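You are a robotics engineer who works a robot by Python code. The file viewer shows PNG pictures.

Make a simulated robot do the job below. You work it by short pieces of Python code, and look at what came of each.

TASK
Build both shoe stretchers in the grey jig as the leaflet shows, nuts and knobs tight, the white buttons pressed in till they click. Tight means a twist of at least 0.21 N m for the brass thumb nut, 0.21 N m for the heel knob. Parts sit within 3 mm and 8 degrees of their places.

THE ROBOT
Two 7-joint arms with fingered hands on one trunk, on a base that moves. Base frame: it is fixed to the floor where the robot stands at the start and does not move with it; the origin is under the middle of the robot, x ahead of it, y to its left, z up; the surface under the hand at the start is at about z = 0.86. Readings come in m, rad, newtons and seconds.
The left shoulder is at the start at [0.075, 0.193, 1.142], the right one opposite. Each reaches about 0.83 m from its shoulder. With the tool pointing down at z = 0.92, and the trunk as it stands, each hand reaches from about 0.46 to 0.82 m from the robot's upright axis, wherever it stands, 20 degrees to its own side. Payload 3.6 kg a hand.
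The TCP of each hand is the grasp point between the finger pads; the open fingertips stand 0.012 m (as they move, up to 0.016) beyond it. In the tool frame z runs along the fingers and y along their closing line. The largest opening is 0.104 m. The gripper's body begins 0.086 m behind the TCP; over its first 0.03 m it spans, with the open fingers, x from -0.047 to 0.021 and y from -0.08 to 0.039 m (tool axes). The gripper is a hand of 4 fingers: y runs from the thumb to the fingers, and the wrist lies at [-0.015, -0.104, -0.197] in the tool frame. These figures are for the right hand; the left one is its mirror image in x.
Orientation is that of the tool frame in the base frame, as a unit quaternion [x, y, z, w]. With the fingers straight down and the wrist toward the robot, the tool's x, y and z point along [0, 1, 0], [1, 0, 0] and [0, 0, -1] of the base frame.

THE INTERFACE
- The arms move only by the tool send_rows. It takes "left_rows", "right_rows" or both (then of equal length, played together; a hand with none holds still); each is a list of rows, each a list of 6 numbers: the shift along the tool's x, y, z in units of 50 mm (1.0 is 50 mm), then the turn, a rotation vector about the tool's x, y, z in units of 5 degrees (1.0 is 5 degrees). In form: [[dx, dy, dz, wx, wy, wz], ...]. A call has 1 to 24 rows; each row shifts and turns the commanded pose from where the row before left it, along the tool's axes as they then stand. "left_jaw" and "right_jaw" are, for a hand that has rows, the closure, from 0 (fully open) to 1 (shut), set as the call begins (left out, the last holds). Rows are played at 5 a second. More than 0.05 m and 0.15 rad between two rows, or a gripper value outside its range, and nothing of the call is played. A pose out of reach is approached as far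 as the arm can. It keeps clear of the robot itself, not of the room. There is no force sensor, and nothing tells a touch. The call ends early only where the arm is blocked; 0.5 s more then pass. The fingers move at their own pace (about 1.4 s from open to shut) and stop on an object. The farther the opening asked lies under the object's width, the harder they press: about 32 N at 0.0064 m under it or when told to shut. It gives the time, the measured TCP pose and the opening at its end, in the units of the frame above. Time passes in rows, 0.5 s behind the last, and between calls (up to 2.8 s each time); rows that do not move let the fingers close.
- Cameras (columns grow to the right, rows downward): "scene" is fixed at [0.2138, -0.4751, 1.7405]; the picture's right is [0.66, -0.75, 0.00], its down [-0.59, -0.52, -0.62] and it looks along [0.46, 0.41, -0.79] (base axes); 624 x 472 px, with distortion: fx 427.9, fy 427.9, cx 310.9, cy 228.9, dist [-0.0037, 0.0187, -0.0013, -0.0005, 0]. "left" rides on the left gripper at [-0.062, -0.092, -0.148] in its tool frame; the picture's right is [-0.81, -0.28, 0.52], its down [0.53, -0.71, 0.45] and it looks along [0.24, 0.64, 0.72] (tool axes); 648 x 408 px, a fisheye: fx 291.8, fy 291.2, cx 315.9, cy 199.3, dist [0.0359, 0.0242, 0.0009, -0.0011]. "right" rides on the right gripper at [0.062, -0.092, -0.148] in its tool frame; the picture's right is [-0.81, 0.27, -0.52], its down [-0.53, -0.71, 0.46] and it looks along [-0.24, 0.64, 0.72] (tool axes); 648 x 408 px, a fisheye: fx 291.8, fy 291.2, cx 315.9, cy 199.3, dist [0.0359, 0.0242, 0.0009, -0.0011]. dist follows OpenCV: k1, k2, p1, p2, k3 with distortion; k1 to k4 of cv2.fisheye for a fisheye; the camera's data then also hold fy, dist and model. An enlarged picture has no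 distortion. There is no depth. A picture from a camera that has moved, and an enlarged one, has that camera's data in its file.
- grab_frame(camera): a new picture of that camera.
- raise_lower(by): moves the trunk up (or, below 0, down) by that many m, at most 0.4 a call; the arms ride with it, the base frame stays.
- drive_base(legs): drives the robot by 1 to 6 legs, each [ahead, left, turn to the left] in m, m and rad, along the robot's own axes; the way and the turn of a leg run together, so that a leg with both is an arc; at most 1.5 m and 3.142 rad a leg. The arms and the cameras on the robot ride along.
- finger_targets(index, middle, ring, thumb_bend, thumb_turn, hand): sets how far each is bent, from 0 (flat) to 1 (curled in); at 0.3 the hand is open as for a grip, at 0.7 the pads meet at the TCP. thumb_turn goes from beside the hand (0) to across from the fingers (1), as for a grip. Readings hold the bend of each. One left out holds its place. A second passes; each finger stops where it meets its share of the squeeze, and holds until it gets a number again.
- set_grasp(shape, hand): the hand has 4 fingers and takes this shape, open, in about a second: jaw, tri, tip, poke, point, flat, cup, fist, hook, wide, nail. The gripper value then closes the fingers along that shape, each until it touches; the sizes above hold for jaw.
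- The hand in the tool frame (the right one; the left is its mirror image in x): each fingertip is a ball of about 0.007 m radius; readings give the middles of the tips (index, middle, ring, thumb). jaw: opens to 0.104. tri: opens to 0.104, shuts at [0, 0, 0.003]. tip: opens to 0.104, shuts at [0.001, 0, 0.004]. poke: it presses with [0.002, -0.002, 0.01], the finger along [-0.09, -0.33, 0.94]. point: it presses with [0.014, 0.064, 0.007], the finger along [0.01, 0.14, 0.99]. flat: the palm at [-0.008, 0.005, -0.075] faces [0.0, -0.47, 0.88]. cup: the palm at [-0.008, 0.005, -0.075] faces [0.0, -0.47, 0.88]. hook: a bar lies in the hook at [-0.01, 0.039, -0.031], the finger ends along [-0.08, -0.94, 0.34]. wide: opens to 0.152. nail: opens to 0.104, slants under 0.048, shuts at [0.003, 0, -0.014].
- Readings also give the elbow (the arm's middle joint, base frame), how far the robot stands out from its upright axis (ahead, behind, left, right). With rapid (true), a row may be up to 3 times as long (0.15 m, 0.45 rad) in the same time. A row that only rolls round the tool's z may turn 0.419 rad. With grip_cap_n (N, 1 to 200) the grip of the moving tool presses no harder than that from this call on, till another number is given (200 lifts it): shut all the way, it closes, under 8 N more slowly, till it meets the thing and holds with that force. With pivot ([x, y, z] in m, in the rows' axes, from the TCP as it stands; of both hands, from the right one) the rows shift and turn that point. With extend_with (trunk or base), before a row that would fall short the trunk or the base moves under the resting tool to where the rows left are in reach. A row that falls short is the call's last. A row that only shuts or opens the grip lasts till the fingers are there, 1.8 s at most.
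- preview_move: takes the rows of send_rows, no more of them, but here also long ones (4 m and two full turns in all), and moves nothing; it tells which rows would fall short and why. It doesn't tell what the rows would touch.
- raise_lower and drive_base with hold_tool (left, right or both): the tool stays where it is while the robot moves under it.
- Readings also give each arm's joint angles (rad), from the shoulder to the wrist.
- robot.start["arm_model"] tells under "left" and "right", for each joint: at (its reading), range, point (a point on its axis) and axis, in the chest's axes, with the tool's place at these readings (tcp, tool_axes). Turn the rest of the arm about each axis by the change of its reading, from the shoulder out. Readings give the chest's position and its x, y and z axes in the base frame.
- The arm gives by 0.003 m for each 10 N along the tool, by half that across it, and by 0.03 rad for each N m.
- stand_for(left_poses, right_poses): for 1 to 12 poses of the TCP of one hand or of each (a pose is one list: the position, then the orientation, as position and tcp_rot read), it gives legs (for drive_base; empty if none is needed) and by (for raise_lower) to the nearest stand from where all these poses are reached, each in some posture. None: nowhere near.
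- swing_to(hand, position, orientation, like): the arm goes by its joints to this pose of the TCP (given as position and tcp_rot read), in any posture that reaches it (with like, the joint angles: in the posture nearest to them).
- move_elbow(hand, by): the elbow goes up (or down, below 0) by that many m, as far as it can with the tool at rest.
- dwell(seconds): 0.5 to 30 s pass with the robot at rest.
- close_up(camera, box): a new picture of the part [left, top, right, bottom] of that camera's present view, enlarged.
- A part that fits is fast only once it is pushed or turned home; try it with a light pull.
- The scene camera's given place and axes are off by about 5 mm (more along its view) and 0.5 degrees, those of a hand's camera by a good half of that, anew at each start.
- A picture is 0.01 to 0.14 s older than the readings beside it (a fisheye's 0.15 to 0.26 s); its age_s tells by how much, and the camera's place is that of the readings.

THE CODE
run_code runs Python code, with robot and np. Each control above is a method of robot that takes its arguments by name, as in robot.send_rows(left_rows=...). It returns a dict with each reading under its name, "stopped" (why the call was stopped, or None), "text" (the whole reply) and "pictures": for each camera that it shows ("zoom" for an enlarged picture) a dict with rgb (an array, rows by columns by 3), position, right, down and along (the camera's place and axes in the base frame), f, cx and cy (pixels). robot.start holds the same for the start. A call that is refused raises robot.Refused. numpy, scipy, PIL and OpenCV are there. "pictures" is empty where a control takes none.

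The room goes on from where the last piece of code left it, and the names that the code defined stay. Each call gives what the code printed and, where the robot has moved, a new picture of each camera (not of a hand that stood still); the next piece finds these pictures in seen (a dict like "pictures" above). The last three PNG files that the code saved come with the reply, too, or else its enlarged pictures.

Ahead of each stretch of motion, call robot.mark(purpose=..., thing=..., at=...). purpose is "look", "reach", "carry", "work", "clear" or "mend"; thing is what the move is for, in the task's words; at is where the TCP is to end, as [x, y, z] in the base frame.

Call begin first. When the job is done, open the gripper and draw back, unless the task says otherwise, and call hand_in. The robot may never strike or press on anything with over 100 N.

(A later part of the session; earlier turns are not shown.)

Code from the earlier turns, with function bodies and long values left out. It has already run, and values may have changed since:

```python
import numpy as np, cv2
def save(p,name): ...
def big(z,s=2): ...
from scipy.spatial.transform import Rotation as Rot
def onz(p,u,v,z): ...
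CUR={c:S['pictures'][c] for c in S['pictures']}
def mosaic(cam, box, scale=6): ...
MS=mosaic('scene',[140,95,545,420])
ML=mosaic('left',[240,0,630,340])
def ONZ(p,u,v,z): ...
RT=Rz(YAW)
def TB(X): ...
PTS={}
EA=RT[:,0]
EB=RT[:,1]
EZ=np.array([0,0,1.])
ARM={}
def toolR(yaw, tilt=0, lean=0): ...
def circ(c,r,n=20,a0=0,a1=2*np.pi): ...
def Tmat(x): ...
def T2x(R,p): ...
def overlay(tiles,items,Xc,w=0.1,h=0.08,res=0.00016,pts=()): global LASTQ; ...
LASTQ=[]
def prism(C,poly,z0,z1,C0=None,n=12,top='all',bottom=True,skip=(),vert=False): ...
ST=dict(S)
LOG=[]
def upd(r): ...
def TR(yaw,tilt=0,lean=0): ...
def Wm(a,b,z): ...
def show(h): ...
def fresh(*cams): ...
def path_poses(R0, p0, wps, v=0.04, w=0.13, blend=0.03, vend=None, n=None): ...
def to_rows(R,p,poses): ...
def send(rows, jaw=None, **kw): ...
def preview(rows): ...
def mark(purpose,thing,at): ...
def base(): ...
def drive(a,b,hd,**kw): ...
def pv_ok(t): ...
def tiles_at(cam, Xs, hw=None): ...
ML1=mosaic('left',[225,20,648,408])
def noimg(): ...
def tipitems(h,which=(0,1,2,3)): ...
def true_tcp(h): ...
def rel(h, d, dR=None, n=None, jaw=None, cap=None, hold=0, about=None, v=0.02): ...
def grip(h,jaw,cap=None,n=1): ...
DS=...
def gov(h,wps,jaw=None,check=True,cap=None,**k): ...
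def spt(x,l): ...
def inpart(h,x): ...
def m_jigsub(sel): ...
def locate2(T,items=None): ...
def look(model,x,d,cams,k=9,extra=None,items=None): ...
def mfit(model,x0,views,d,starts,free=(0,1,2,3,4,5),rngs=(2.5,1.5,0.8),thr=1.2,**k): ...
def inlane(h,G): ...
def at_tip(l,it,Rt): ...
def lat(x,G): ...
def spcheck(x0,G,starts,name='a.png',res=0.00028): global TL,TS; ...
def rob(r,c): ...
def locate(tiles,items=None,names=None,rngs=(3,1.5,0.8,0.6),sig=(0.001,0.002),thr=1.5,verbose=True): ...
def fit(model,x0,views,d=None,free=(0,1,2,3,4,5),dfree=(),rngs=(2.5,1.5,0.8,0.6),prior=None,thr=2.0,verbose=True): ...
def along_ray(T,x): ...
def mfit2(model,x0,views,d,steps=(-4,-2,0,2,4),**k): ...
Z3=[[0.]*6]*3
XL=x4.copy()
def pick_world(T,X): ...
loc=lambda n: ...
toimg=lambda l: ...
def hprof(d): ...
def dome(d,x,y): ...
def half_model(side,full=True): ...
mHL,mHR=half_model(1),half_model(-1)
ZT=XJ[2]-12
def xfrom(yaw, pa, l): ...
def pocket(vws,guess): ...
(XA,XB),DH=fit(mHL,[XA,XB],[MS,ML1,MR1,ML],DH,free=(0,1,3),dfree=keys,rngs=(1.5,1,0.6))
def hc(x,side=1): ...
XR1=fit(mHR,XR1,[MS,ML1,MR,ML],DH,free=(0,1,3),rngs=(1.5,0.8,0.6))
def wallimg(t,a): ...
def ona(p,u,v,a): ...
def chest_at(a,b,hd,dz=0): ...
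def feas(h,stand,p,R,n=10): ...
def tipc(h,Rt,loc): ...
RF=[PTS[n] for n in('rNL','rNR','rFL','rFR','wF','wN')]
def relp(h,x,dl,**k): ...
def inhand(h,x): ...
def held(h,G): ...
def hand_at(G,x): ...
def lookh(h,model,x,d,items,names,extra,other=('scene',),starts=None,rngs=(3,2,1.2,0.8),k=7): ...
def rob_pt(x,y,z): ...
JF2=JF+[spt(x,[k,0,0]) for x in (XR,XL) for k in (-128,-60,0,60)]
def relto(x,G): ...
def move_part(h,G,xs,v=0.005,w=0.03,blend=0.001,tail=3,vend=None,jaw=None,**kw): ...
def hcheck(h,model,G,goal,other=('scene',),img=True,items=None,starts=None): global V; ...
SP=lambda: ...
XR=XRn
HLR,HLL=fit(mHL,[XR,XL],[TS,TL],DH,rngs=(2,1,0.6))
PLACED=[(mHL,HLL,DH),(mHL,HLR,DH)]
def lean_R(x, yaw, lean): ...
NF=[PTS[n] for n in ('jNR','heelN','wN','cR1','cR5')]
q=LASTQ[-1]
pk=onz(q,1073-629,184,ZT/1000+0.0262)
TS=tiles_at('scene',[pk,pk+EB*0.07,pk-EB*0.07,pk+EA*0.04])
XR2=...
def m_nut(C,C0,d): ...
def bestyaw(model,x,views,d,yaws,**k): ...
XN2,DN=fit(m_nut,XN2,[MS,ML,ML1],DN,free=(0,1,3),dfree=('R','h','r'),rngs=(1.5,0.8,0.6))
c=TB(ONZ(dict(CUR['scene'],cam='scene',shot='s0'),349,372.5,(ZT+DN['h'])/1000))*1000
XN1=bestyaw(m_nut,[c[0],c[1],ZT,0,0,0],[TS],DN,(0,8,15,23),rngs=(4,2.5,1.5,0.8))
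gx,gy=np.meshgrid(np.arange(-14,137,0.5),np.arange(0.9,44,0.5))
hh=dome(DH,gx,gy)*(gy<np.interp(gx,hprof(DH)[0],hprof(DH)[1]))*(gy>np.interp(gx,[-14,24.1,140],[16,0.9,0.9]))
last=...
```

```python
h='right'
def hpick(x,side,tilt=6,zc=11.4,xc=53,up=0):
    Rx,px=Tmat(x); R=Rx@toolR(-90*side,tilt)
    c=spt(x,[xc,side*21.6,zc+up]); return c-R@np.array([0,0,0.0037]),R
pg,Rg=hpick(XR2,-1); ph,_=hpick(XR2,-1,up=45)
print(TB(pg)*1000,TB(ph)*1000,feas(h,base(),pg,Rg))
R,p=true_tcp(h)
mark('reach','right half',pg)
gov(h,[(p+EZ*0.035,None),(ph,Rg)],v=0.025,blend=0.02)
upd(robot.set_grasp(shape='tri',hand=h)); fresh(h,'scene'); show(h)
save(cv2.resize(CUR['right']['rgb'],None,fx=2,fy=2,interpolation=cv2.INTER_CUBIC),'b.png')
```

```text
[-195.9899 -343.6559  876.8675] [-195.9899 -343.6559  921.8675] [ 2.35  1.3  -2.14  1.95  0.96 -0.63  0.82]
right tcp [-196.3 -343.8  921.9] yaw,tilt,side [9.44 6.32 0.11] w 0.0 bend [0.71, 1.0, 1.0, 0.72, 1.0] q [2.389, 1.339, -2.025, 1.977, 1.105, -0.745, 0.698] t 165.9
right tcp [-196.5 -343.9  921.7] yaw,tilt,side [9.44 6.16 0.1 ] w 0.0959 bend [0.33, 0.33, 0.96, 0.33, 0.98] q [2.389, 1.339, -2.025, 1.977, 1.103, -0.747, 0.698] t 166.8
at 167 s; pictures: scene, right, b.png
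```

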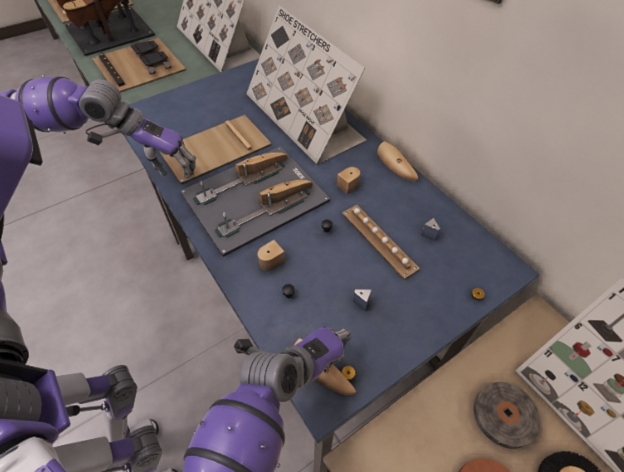

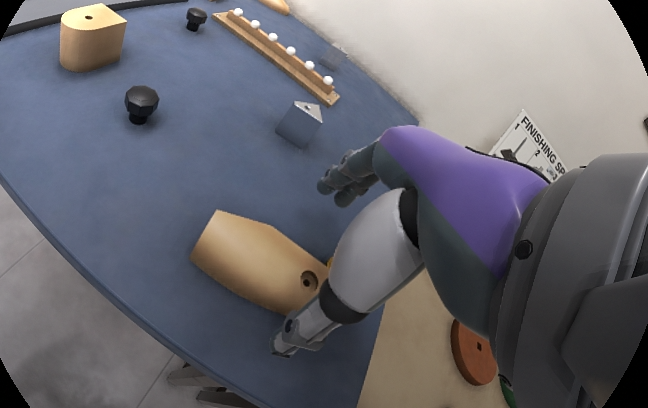

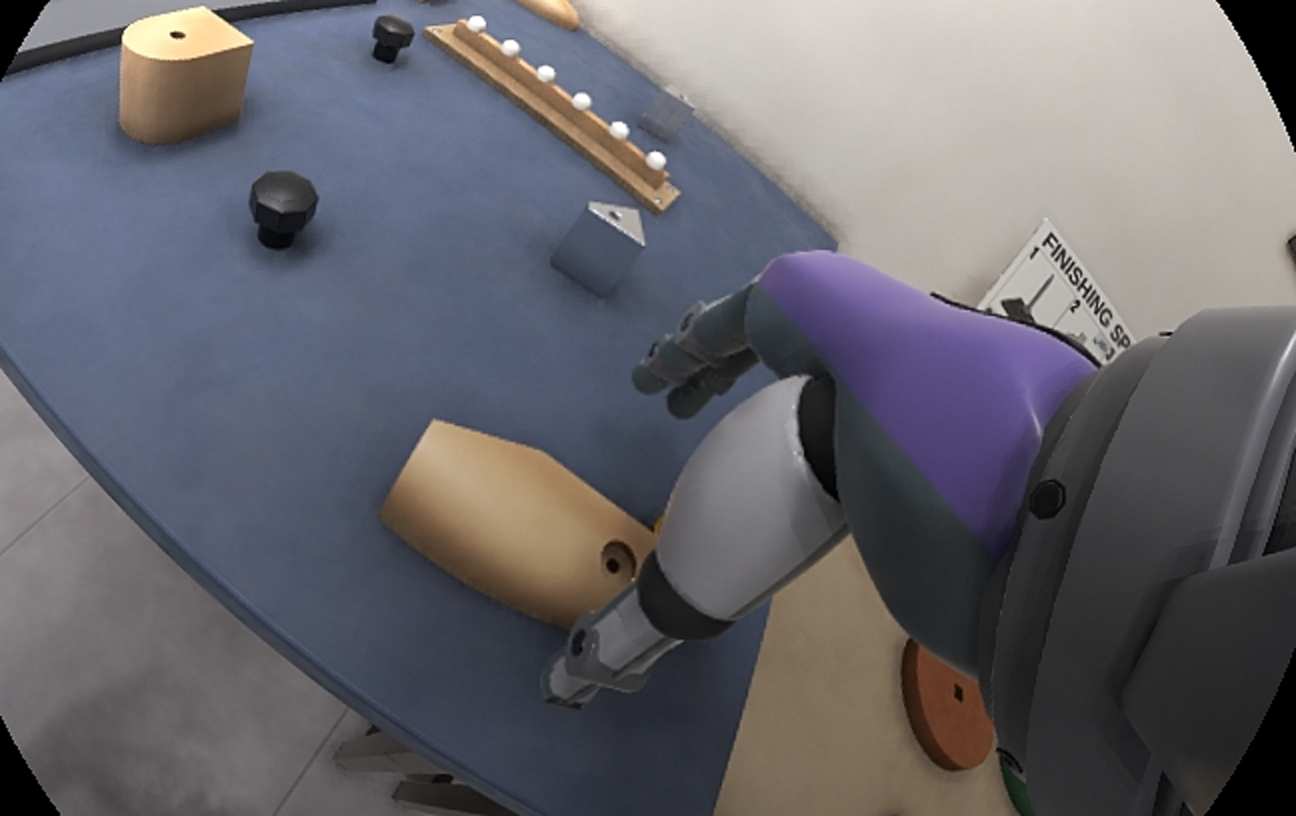

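```python
x,V=lookh(h,mHR,XR2,DH,[],['rNL','rNR','rFR','wN','heelN','wF'],NF+RF,other=('scene',))
print(relto(x,XR2))
MR3=tiles_at('right',[PTS['wN'],PTS['heelN'],Wm(-160,-150,880),Wm(30,-52,880),Wm(122,-58,887),Wm(122,-150,887),Wm(122,-249,887),Wm(-30,-267,880),Wm(-146,-54,880)])
save(np.hstack([overlay(v,[(mHR,x,DH)],spt(x,[50,-20,20]),0.17,0.12,0.0003) for v in V]),'a.png')
save(np.hstack([overlay(MR3,[],c,0.075,0.075,0.00017) for c in (Wm(-160,-150,876),Wm(-30,-267,885),Wm(-146,-54,885))]),'b.png')
```

```text
locate r28 [ 1.3 -0.4  0.2  1.1  0.9  0.3] 115/150 in true tcp [-194.5 -342.8  921.8]
fit [[-182.49, -287.66, 861.6, -80.77, -0.15, 0.43]] {} ['112/148 in, med 0.06', '91/154 in, med 0.08']
[-0.02  0.51 -0.19 -0.21 -0.15  0.43]
at 167 s; pictures: a.png, b.png
```

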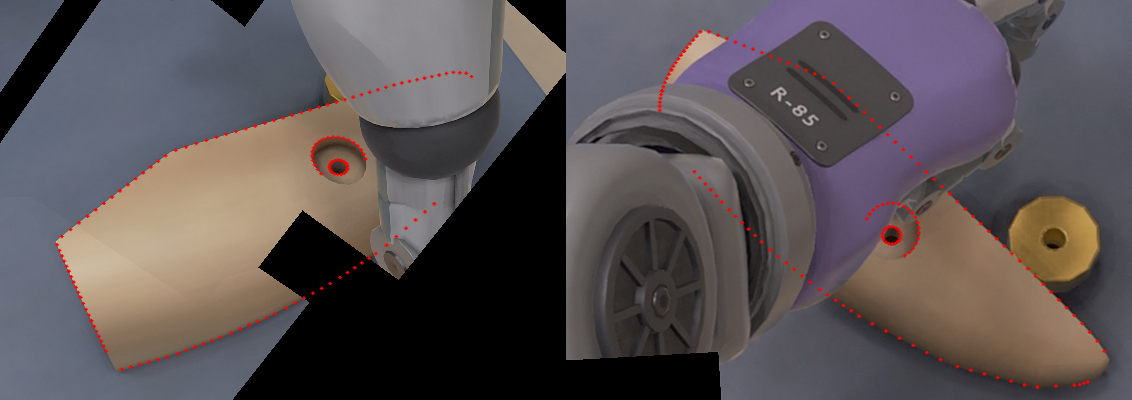

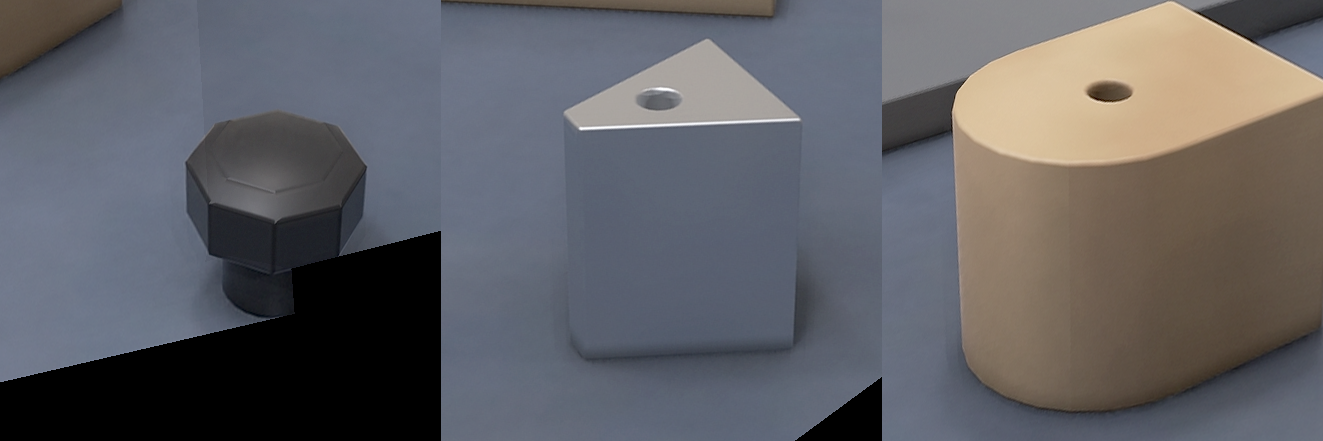

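```python
MR3=mosaic('right',[40,0,360,160])
XR2=np.r_[x[:2],861.8,x[3],0,0]; XR2[:2]=(spt(x,[53,-21,12])-spt(XR2,[53,-21,12]))@RT[:,:2]*1000+XR2[:2]
pg,Rg=hpick(XR2,-1)
mark('reach','right half',pg)
R,p=true_tcp(h); rows=to_rows(R,p,path_poses(R,p,[(pg,Rg)],v=0.012))+Z3
send({h:rows},{h:0.42},grip_cap_n=15); fresh(h); show(h)
x,V=lookh(h,mHR,XR2,DH,[(mHR,XR2,DH)],['rNL','rNR','rFR','wN','heelN','wF'],NF+RF,other=())
print(inpart(h,XR2))
save(overlay(V[0],[(mHR,XR2,DH)]+tipitems(h,(0,1,3)),spt(x,[50,-20,20]),0.15,0.12,0.0002),'a.png')
```

```text
right tcp [-196.6 -345.2  876.2] yaw,tilt,side [ 8.98  5.78 -0.29] w 0.0586 bend [0.47, 0.47, 0.95, 0.49, 1.0] q [2.349, 1.306, -2.124, 1.955, 0.96, -0.649, 0.822] t 169.1
locate r29 [ 0.4 -0.4  1.  -0.8 -1.1  0.5] 132/173 in true tcp [-195.6 -344.7  876.6]
fit [[-182.38, -288.13, 861.59, -81.26, -0.52, -0.02]] {} ['67/154 in, med 0.03']
[[ 45.3  15.2  14.2]
 [ 63.4  15.6  14.7]
 [ 79.4 -35.1  70.1]
 [ 54.9 -59.3   8.2]]
at 169 s; pictures: scene, right, a.png
```

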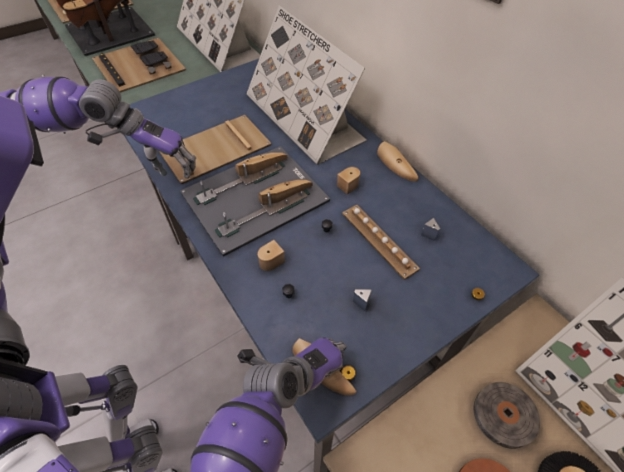

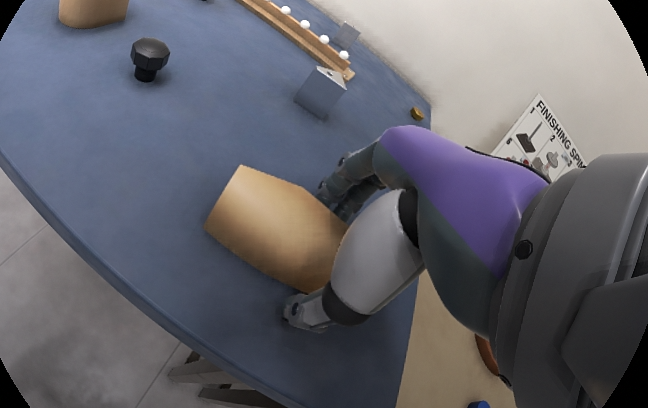

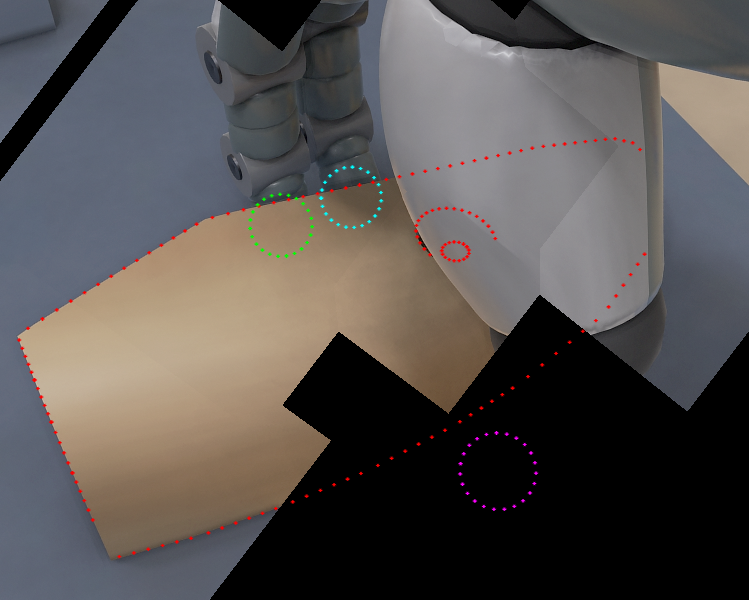

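```python
grip(h,1.0,cap=15); print(inpart(h,XR2))
if 0.028<ST['right_width']<0.037:
    G=inhand(h,XR2)
    R,p=true_tcp(h); mark('carry','right half',Wm(-3,68,925))
    rel(h,[-6,0,70],hold=3,v=0.018)
    x,V=lookh(h,mHR,held(h,G),DH,[],['rNL','rNR','rFR','wN','heelN','wF'],NF+RF,other=('scene',))
    print(relto(x,held(h,G)),inpart(h,x))
    save(np.hstack([overlay(v,[(mHR,x,DH)],spt(x,[50,-20,20]),0.17,0.12,0.0003) for v in V]),'a.png')
```

```text
right tcp [-196.6 -345.3  876.5] yaw,tilt,side [ 8.98  5.78 -0.29] w 0.0337 bend [0.57, 0.57, 0.98, 0.56, 1.0] q [2.351, 1.306, -2.124, 1.955, 0.962, -0.649, 0.822] t 170.8
[[0.0088, 0.0242, 0.0041], [-0.0083, 0.0245, 0.0041], [-0.0244, -0.0068, -0.0597], [0.0005, -0.0273, 0.0032]]
[[ 45.4   1.7  13.9]
 [ 62.5   1.9  14. ]
 [ 78.2 -35.8  74.3]
 [ 53.5 -49.6   9.6]]
right tcp [-202.8 -345.8  945.2] yaw,tilt,side [ 8.82  5.86 -0.36] w 0.0329 bend [0.57, 0.57, 1.0, 0.56, 1.0] q [2.473, 1.363, -2.023, 2.014, 1.161, -0.824, 0.668] t 172.8
locate r31 [ 0.8 -1.2  0.3 -0.7  1.  -2. ] 117/150 in true tcp [-201.9 -344.5  945.7]
fit [[-190.82, -287.69, 929.93, -81.08, -1.05, 1.25]] {} ['65/148 in, med 0.03', '81/154 in, med 0.04']
[-0.22 -2.73 -0.21 -0.32 -1.02  1.22] [[ 45.8   3.8  12.9]
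 [ 62.7   3.7  13.2]
 [ 80.2 -28.9  80.1]
 [ 54.1 -46.4   9.8]]
at 173 s; pictures: scene, right, a.png
```

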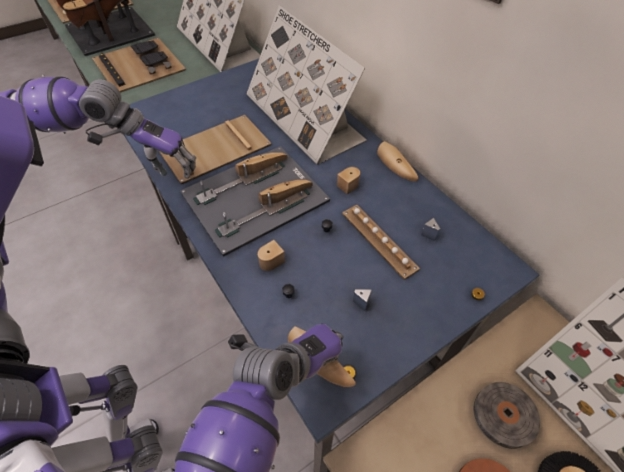

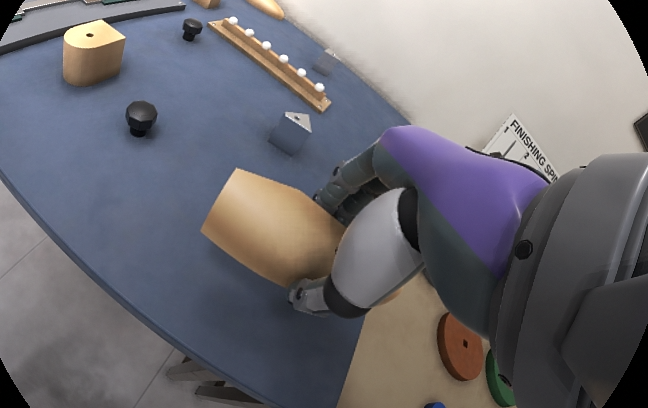

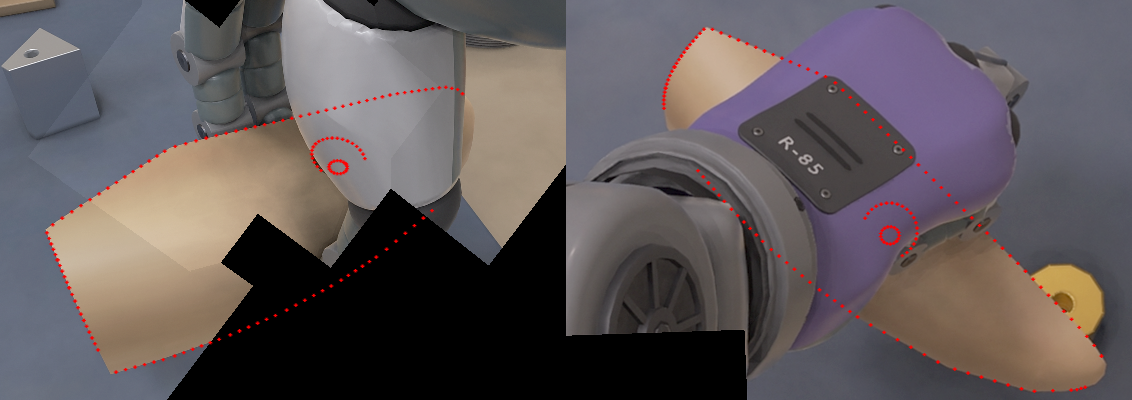

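```python
G=inhand(h,x); GR=G
def goalx(X,dx=0,dy=0,dz=0,yaw=0,pitch=0,roll=0):
    R,p=Tmat(X); return T2x(R@Rot.from_euler('ZYX',[yaw,pitch,roll],degrees=True).as_matrix(),p+R@np.array([dx,dy,dz])/1000)
for st in [(-535,130,0),(-535,180,0),(-535,230,0),(-500,200,0),(-480,150,0),(-400,130,0),(-400,200,0)]:
    print(st,[feas(h,st,*hand_at(G,goalx(X,dz=28))) for X in (XL,XR)],feas(h,st,*hpick(XR1,-1)))
print(ARM['right']['lo'],ARM['right']['hi'])
print(ST.keys()); noimg()
```

```text
(-535, 130, 0) [array([ 2.14,  0.36, -1.75,  1.39,  2.15, -0.84, -0.77]), array([ 2.18,  0.68, -1.81,  1.51,  2.27, -0.93, -1.01])] None
(-535, 180, 0) [array([ 2.16,  0.49, -1.77,  1.46,  2.19, -0.86, -0.85]), array([ 2.19,  0.78, -1.82,  1.5 ,  2.32, -0.99, -1.12])] None
(-535, 230, 0) [array([ 2.18,  0.61, -1.79,  1.5 ,  2.24, -0.9 , -0.94]), array([ 2.21,  0.86, -1.85,  1.47,  2.36, -1.07, -1.23])] None
(-500, 200, 0) [array([ 2.21,  0.6 , -1.83,  1.66,  2.16, -0.79, -0.78]), array([ 2.24,  0.9 , -1.88,  1.67,  2.3 , -0.95, -1.1 ])] None
(-480, 150, 0) [array([ 2.22,  0.5 , -1.83,  1.7 ,  2.07, -0.71, -0.61]), array([ 2.26,  0.84, -1.89,  1.78,  2.23, -0.84, -0.94])] None
(-400, 130, 0) [array([ 2.32,  0.5 , -1.93,  2.01,  1.81, -0.54, -0.21]), array([ 2.35,  0.92, -1.98,  2.13,  2.03, -0.68, -0.65])] [ 2.14  0.29 -1.97  1.03  1.1  -0.81  1.16]
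(-400, 200, 0) [array([ 2.33,  0.73, -1.95,  2.1 ,  1.91, -0.6 , -0.43]), array([ 2.38,  1.12, -2.02,  2.11,  2.15, -0.81, -0.9 ])] [ 2.16  0.44 -2.    1.09  1.14 -0.74  1.07]
[-1.1519 -0.4014 -2.5656  0.0349 -2.8623 -2.0071 -3.002 ] [2.9671 2.5656 2.5656 2.5133 2.8623 2.0071 3.002 ]
dict_keys(['stopped', 'text', 'time', 'left_position', 'left_tcp_rot', 'left_width', 'left_shape', 'left_bend', 'left_fingertips', 'left_joint angles', 'left_elbow', 'right_position', 'right_tcp_rot', 'right_width', 'right_shape', 'right_bend', 'right_fingertips', 'right_joint angles', 'right_elbow', 'trunk travel left (down, up)', 'robot x, y, heading', 'stands out', 'chest position', 'chest axes', 'pictures', 'arm_model', "left joints allow a turn about the tool's z of", "right joints allow a turn about the tool's z of"])
at 173 s; pictures: z.png
```

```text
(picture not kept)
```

```python
gl=goalx(XL,dy=-0.5)
mark('carry','right half',hand_at(G,goalx(gl,dz=28))[0])
drive(-410,160,0); fresh('right','left'); show(h); show('left'); print(ST['right_fingertips'],ST['stands out'])
w1=goalx(gl,dx=5,dy=-75,dz=70,yaw=-8); w2=goalx(gl,dx=0,dy=-6,dz=66); w3=goalx(gl,dy=-3,dz=42)
x0=held(h,G); w0=x0.copy(); w0[2]+=18; w0[:2]+=(w1[:2]-x0[:2])*0.2; w0[3]+=(w1[3]-x0[3])*0.2
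R,p=true_tcp(h); rows=to_rows(R,p,path_poses(R,p,[hand_at(G,w) for w in (w0,w1,w2,w3)],v=0.035,w=0.12,blend=0.02,vend=0.006))+Z3
t=preview({h:rows}); print(len(rows),t)
if pv_ok(t):
    send({h:rows}); fresh(h); show(h)
    x=hcheck(h,mHR,G,XL,other=('scene','left'))
```

```text
base [-411.9  164.7   -0.1] chest [0.4354, 0.2453, 1.151]
right tcp [ 117.6 -150.5  946. ] yaw,tilt,side [ 9.14  5.85 -0.22] w 0.033 bend [0.57, 0.57, 1.0, 0.55, 1.0] q [2.473, 1.365, -2.023, 2.014, 1.162, -0.826, 0.668] t 175.5
left tcp [ 81.4 417.6 998.1] yaw,tilt,side [-40.16   5.26   0.25] w 0.0456 bend [0.52, 0.53, 0.95, 0.53, 1.0] q [2.077, 1.367, -1.398, 2.007, 1.676, -0.976, -0.07] t 175.5
[[0.0089, 0.023, 0.0043], [-0.0093, 0.0227, 0.0037], [-0.0246, -0.0041, -0.0658], [0.0013, -0.0271, 0.0017]] [0.592, 0.266, 0.559, 0.561]
19 every row is in reach
right fingertips at the last pose, as now bent (base frame): [[0.784, 0.218, 0.933], [0.802, 0.213, 0.933], [0.81, 0.178, 1.0], [0.78, 0.167, 0.93]]
right tcp [ -2.7 198.8 935.2] yaw,tilt,side [89.99  4.51  0.92] w 0.033 bend [0.57, 0.57, 1.0, 0.55, 1.0] q [2.292, 0.625, -1.859, 2.007, 1.904, -0.653, -0.365] t 179.4
locate r33 [ 1.1 -1.4  0.3 -1.6 -3.  -2.7] 341/550 in true tcp [ -2.5 200.9 935.8]
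locate l67 [ 0.1  0.7  1.3  0.6  2.5 -0.3] 468/637 in true tcp [ 80.7 419.4 998. ]
fit [[-57.05, 220.1, 920.83, -0.32, 0.35, -0.22]] {} ['43/154 in, med 0.32', '100/179 in, med 0.07', '108/130 in, med 0.05']
rel [-0.88 -2.35 42.16 -0.38  0.35 -0.22] in-hand change [ 0.33  0.17  0.15 -0.67  0.23  0.03] [[0.0089, 0.023, 0.0043], [-0.0093, 0.0227, 0.0037], [-0.0246, -0.0041, -0.0658], [0.0013, -0.0271, 0.0017]]
at 179 s; pictures: scene, right, left, a.png
```

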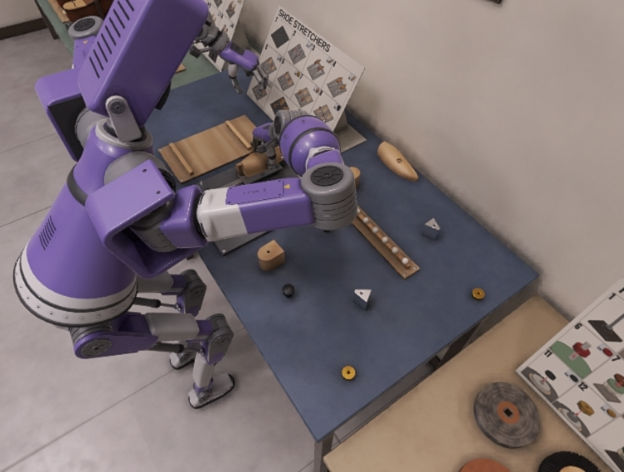

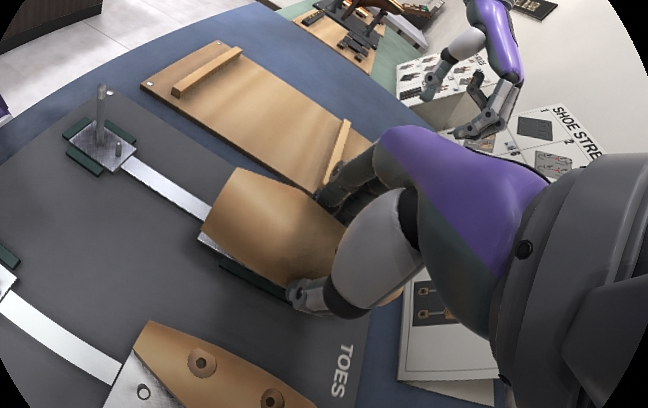

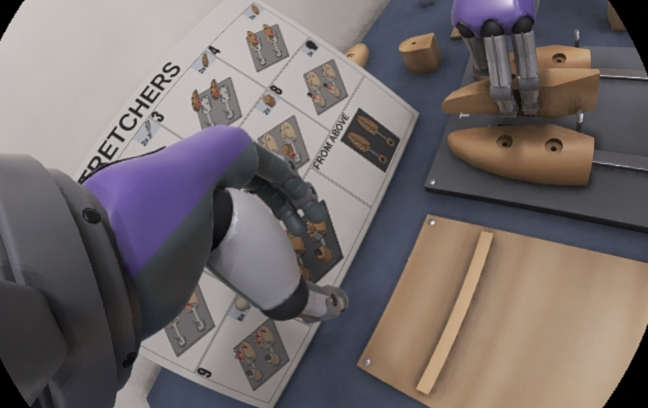

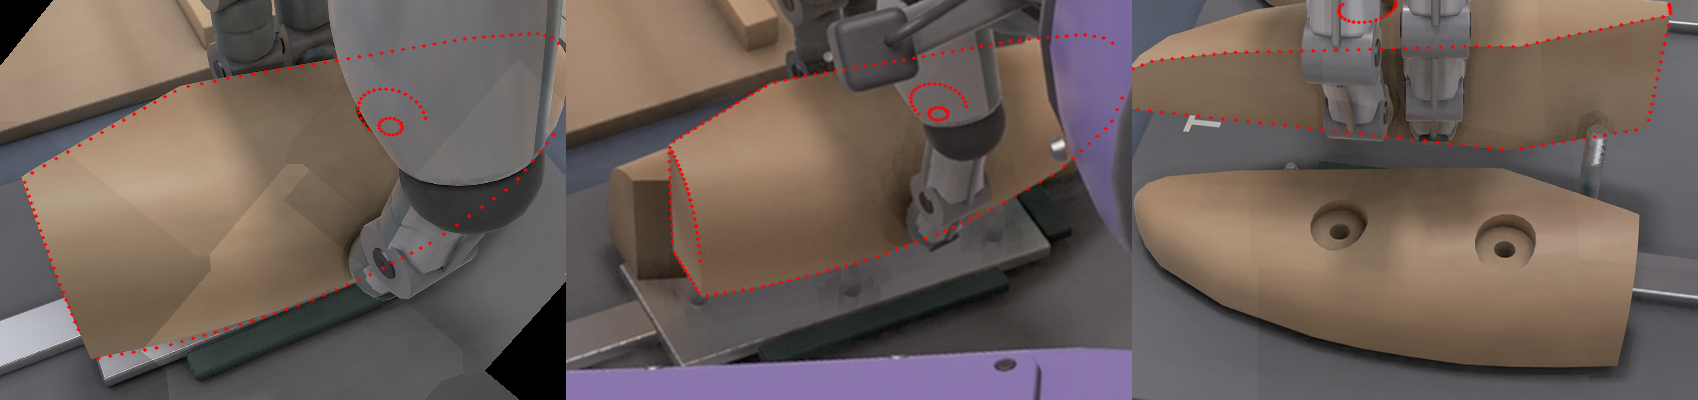

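```python
G=inhand(h,x)
move_part(h,G,[goalx(XL,dy=-0.9,dz=37),goalx(XL,dy=-0.5,dz=29.5)],v=0.004)
SPL=lambda: [it for it in SP() if it[0] is not mHL or abs(it[1][1]-XR[1])<20]
x=hcheck(h,mHR,G,XL,other=('scene','left'))
xo=mfit(mHR,x,V[1:],DH,[np.zeros(6)]); print(relto(xo,XL))
xo=mfit(mHR,x,V[:1],DH,[np.zeros(6)]); print(relto(xo,XL))
save(overlay(V[2],[(mHL,HLL,DH)]+tipitems(h,(0,1)),spt(XL,[55,0,35]),0.1,0.07,0.0001),'b.png')
```

```text
right tcp [  0.3 201.7 923. ] yaw,tilt,side [90.57  5.11  0.74] w 0.033 bend [0.57, 0.57, 1.0, 0.55, 1.0] q [2.258, 0.62, -1.864, 1.997, 1.881, -0.634, -0.382] t 181.1
locate r34 [ 0.8 -2.4  0.2 -0.6 -2.9 -2.4] 339/547 in true tcp [ -1.4 203.3 923.2]
locate l68 [ 0.1  0.6  1.2  0.6  2.3 -0.3] 464/622 in true tcp [ 80.7 419.3 998.2]
fit [[-56.01, 222.28, 908.1, 0.35, 0.02, 0.31]] {} ['49/154 in, med 0.26', '95/179 in, med 0.10', '93/130 in, med 0.04']
rel [ 0.16 -0.17 29.42  0.28  0.02  0.31] in-hand change [-0.01  0.09  0.03  0.15 -0.03  0.02] [[0.0089, 0.023, 0.0043], [-0.0093, 0.0227, 0.0037], [-0.0246, -0.0041, -0.0658], [0.0013, -0.0271, 0.0017]]
fit [[-55.99, 222.19, 908.03, 0.3, 0.08, 0.25]] {} ['100/179 in, med 0.10', '96/130 in, med 0.03']
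[ 0.19 -0.26 29.35  0.24  0.08  0.25]
fit [[-55.95, 222.85, 907.27, 0.17, -0.4, -0.52]] {} ['81/154 in, med 0.03']
[ 0.23  0.39 28.6   0.11 -0.4  -0.52]
at 181 s; pictures: scene, right, a.png, b.png
```

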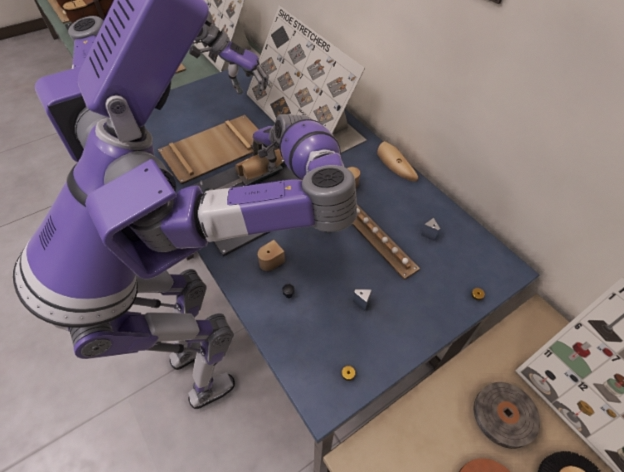

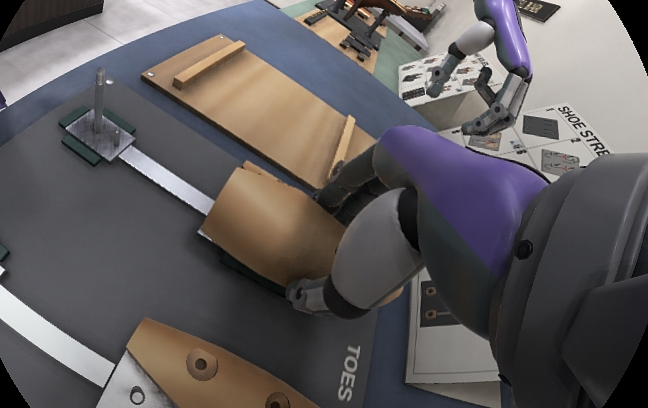

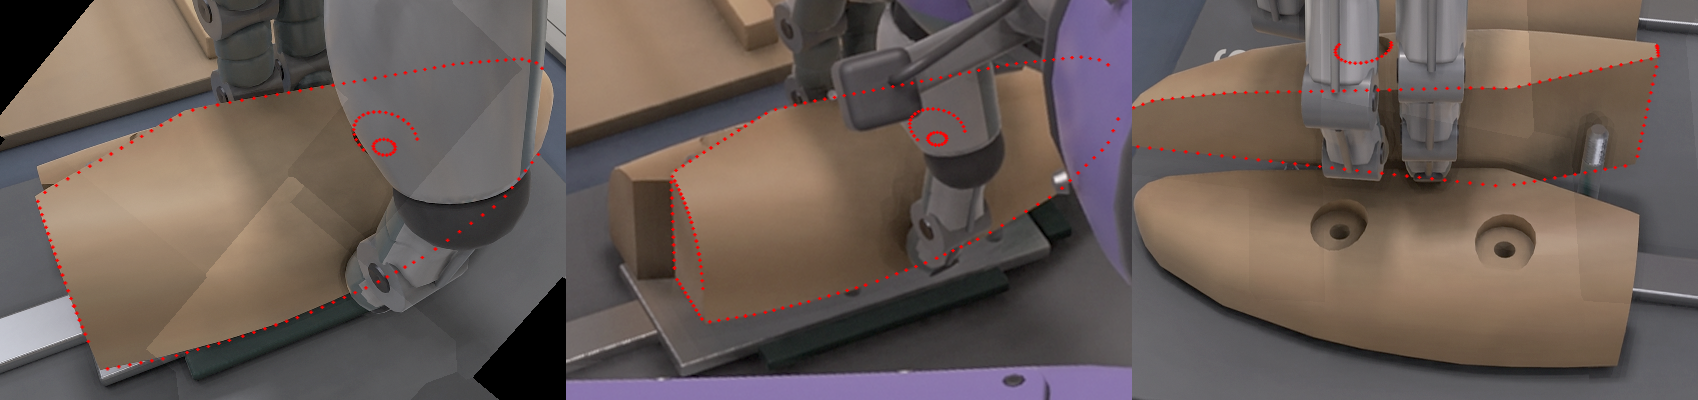

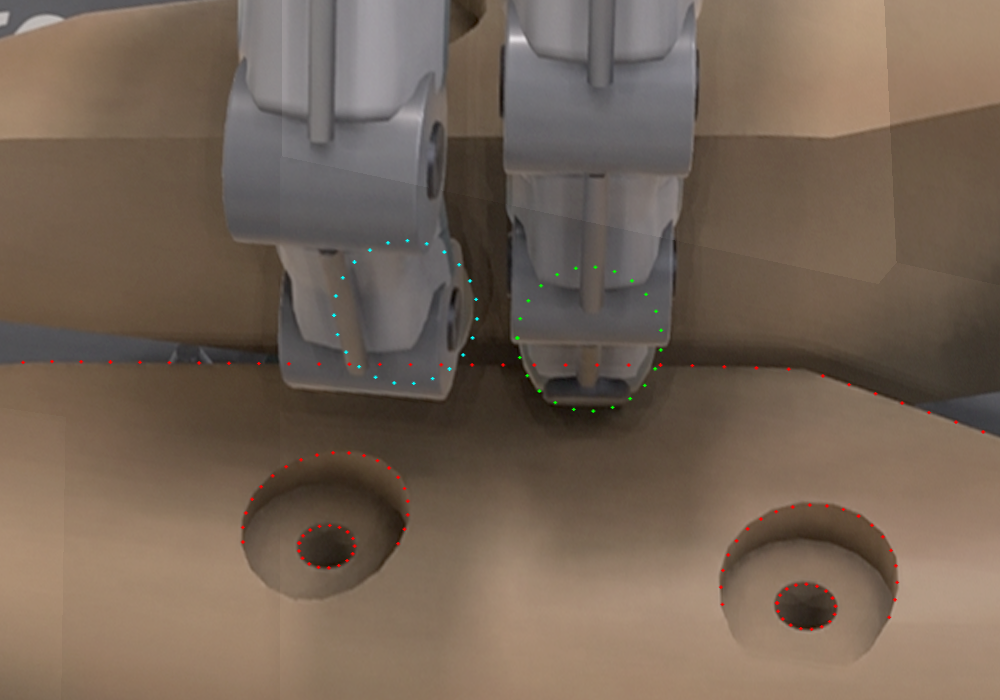

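```python
mark('carry','right half',true_tcp(h)[1])
grip(h,0.54,n=3)
x,V=lookh(h,mHR,goalx(XL,dz=0.3),DH,SP(),None,JF2,other=('scene','left'),starts=[np.array([0,0,z,0,0,0.]) for z in (0,4,9,14)])
print(relto(x,XL))
save(np.hstack([overlay(v,[(mHR,x,DH)],spt(XL,[50,0,20]),0.17,0.12,0.0003) for v in V]),'a.png')
```

```text
right tcp [  0.2 201.7 923. ] yaw,tilt,side [90.57  4.99  0.72] w 0.0473 bend [0.51, 0.52, 0.95, 0.51, 1.0] q [2.26, 0.618, -1.866, 1.997, 1.881, -0.634, -0.382] t 182.7
[[0.0087, 0.0315, 0.004], [-0.0094, 0.0312, 0.0038], [-0.0256, -0.007, -0.0556], [-0.0001, -0.0321, 0.0032]]
locate r35 [ 0.7 -1.8  0.3 -0.7 -2.3 -0.1] 438/668 in true tcp [ -1.2 202.9 922.7]
locate l69 [ 0.1  0.2  1.3 -0.1  2.1  0.1] 497/643 in true tcp [ 80.7 419.2 998.3]
fit [[-56.79, 223.67, 881.05, 0.9, 1.34, 2.38]] {} ['47/148 in, med 0.21', '43/176 in, med 0.50', '32/130 in, med 0.32']
[-0.61  1.21  2.37  0.84  1.34  2.38]
at 183 s; pictures: scene, right, a.png
```

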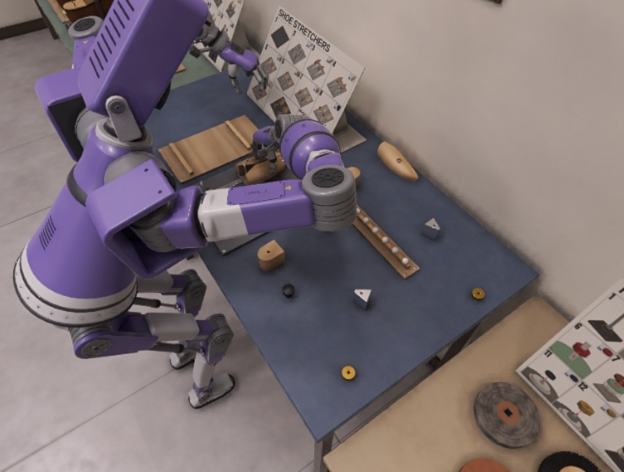

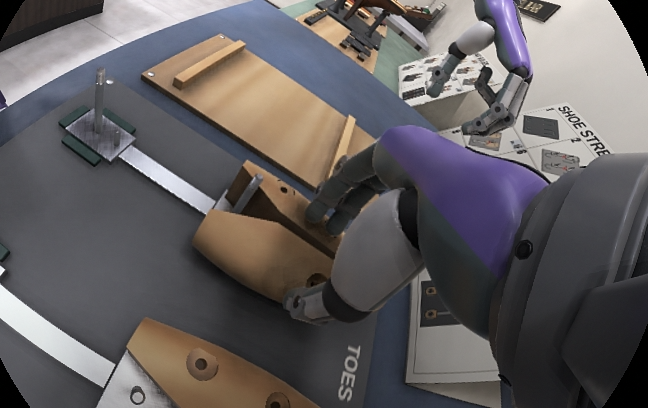

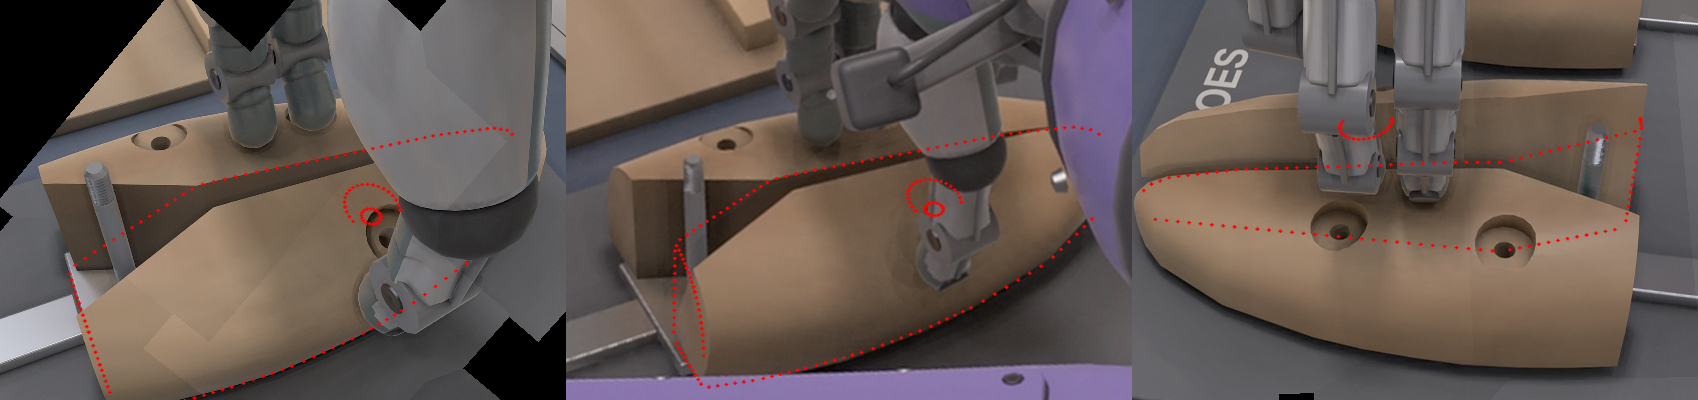

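```python
Vh=V
st=[np.array([0,dy,z,0,0,r]) for r in (15,22,29) for z in (10,15,19) for dy in (-3,0,3)]
x=mfit(mHR,goalx(XL),V,DH,st,rngs=(4,2.5,1.2,0.8))
print(relto(x,XL))
for pin in ([92.1,-13,14.2],[43.1,-16,14.2]):
    R,p=Tmat(x); print(np.round((spt(XL,pin)-p)@R*1000,1))
print(inpart(h,x),inpart(h,XL))
save(np.hstack([overlay(v,[(mHR,x,DH)],spt(XL,[50,-15,20]),0.17,0.13,0.0003) for v in V]),'a.png')
```

```text
fit [[-56.75, 221.49, 894.26, -0.12, 0.58, 24.26]] {} ['84/112 in, med 0.06', '102/170 in, med 0.14', '70/124 in, med 0.08']
[-0.58 -0.96 15.58 -0.18  0.58 24.26]
[ 92.7 -10.9   4.4]
[ 43.7 -14.    5.3]
[[ 46.1  23.4  19.8]
 [ 64.2  23.4  20. ]
 [ 81.2   7.3  88.6]
 [ 55.9 -36.2  41.6]] [[ 45.9  12.   42.8]
 [ 64.   11.9  42.8]
 [ 81.4 -31.   98.5]
 [ 55.4 -51.3  38.1]]
at 183 s; pictures: a.png
```

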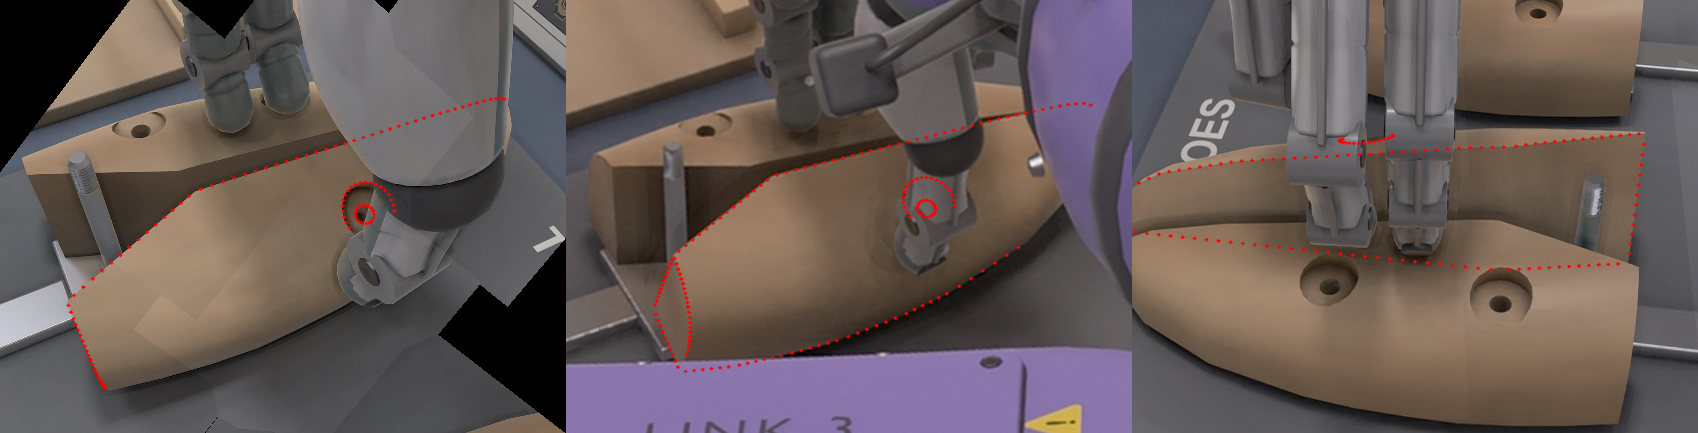

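```python
def tipgo(h,i,X,pts,R=None,**k):
    R0,p=true_tcp(h); R=R0 if R is None else R; t=np.array(ST[h+'_fingertips'][i]); return [(spt(X,q)-R@t,R) for q in pts]
R,p=true_tcp(h)
w1=tipgo(h,3,XL,[[57,-46,50],[58,-26,53],[58,-23,48]]); w2=tipgo(h,3,XL,[[58,-15.5,47],[58,-9,39]])
ps=path_poses(R,p,w1,v=0.012,blend=0.005,vend=0.003); ps+=path_poses(R,w1[-1][0],w2,v=0.0028,blend=0.003)
mark('mend','right half',w2[-1][0])
send({h:to_rows(R,p,ps)+Z3}); fresh(h); show(h)
x,V=lookh(h,mHR,goalx(XL,dz=0.3),DH,SP(),None,JF2,other=('scene','left'),starts=[np.array([0,0,z,0,0,r]) for z,r in ((0,0),(4,0),(4,6),(9,8),(12,14),(15,24))])
print(relto(x,XL),inpart(h,XL))
save(np.hstack([overlay(v,[(mHR,x,DH)],spt(XL,[50,0,20]),0.17,0.12,0.0003) for v in V]),'a.png')
```

```text
right tcp [  1.5 243.1 925. ] yaw,tilt,side [90.47  4.78  0.58] w 0.0476 bend [0.51, 0.52, 0.95, 0.51, 1.0] q [2.29, 0.476, -1.873, 1.925, 1.869, -0.602, -0.291] t 186.3
locate r36 [-0.5  0.3  0.5  3.4 -0.4 -0.4] 315/432 in true tcp [  1.4 245.2 925.4]
locate l70 [-0.2 -0.2  1.3 -1.   3.3  0.8] 433/570 in true tcp [ 80.7 418.9 998.6]
fit [[-56.85, 222.8, 879.01, -0.15, 0.18, 0.38]] {} ['122/142 in, med 0.12', '89/179 in, med 0.16', '62/130 in, med 0.06']
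[-0.68  0.35  0.33 -0.22  0.18  0.38] [[ 48.5  54.3  45.5]
 [ 66.6  54.2  45.5]
 [ 83.6  11.8 100.5]
 [ 57.9  -9.   40.9]]
at 186 s; pictures: scene, right, a.png
```

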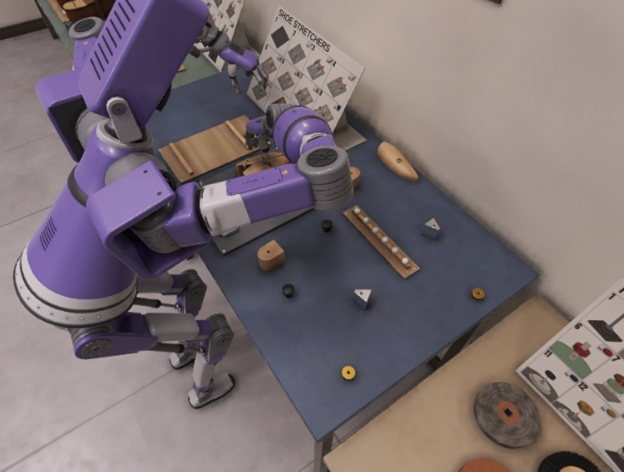

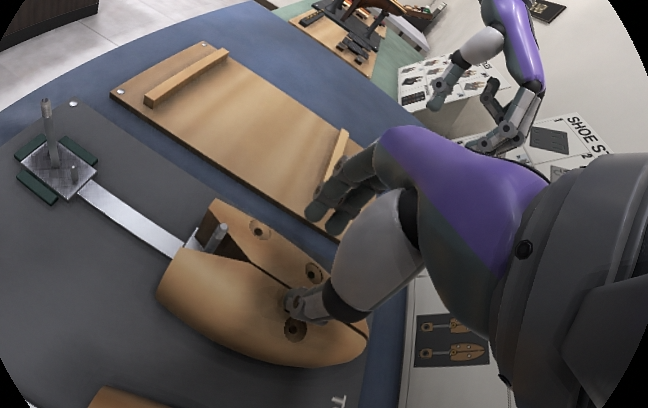

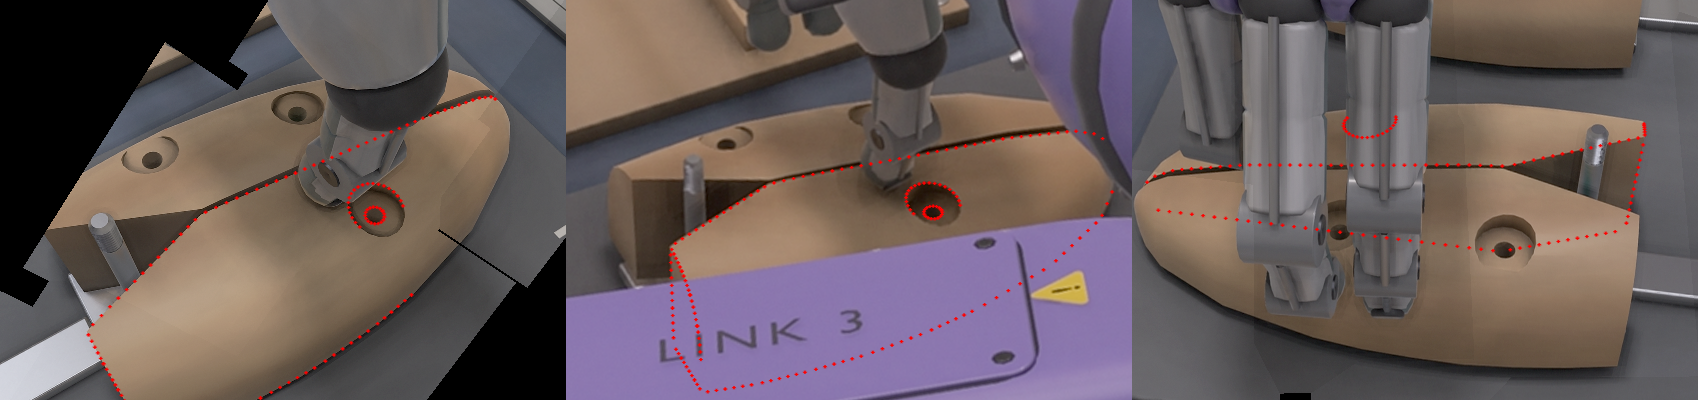

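```python
HRL=x.copy(); PLACED.append((mHR,HRL,DH))
pg,Rg=hpick(XR1,-1); ph,_=hpick(XR1,-1,up=42); print(TB(pg)*1000)
R,p=true_tcp(h)
wp=[(p+EZ*0.035,None),(Wm(70,110,970),TR(62,5)),(Wm(250,40,955),TR(15,6)),(ph,Rg)]
rows=to_rows(R,p,path_poses(R,p,wp,v=0.04,w=0.13,blend=0.04,vend=0.008))+Z3
t=preview({h:rows}); print(len(rows),t)
if pv_ok(t):
    mark('reach','right half',pg)
    send({h:rows},{h:0.48}); fresh(h); show(h)
    x,V=lookh(h,mHR,XR1,DH,SP(),None,JF2+RF+[PTS['heelF']],other=('scene',))
    print(relto(x,XR1))
    save(np.hstack([overlay(v,[(mHR,x,DH)],spt(x,[50,-20,20]),0.17,0.12,0.0003) for v in V]),'a.png')
```

```text
[338.4433  36.0974 876.8675]
19 every row is in reach
right fingertips at the last pose, as now bent (base frame): [[1.108, -0.054, 0.917], [1.102, -0.071, 0.917], [1.055, -0.072, 0.972], [1.046, -0.042, 0.911]]
right tcp [337.   32.3 919.8] yaw,tilt,side [-4.59  6.26 -0.1 ] w 0.0533 bend [0.49, 0.49, 0.95, 0.5, 1.0] q [2.265, 0.328, -2.072, 1.009, 1.295, -0.766, 1.028] t 190.2
locate r37 [0. 0. 0. 0. 0. 0.] 0/0 in true tcp [335.7  33.6 918.1]
fit [[364.13, 87.46, 862.89, -94.01, 0.54, 0.79]] {} ['34/148 in, med 0.06', '133/160 in, med 0.07']
[-0.18 -0.3   1.1   0.37  0.54  0.79]
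at 190 s; pictures: scene, right, a.png
```

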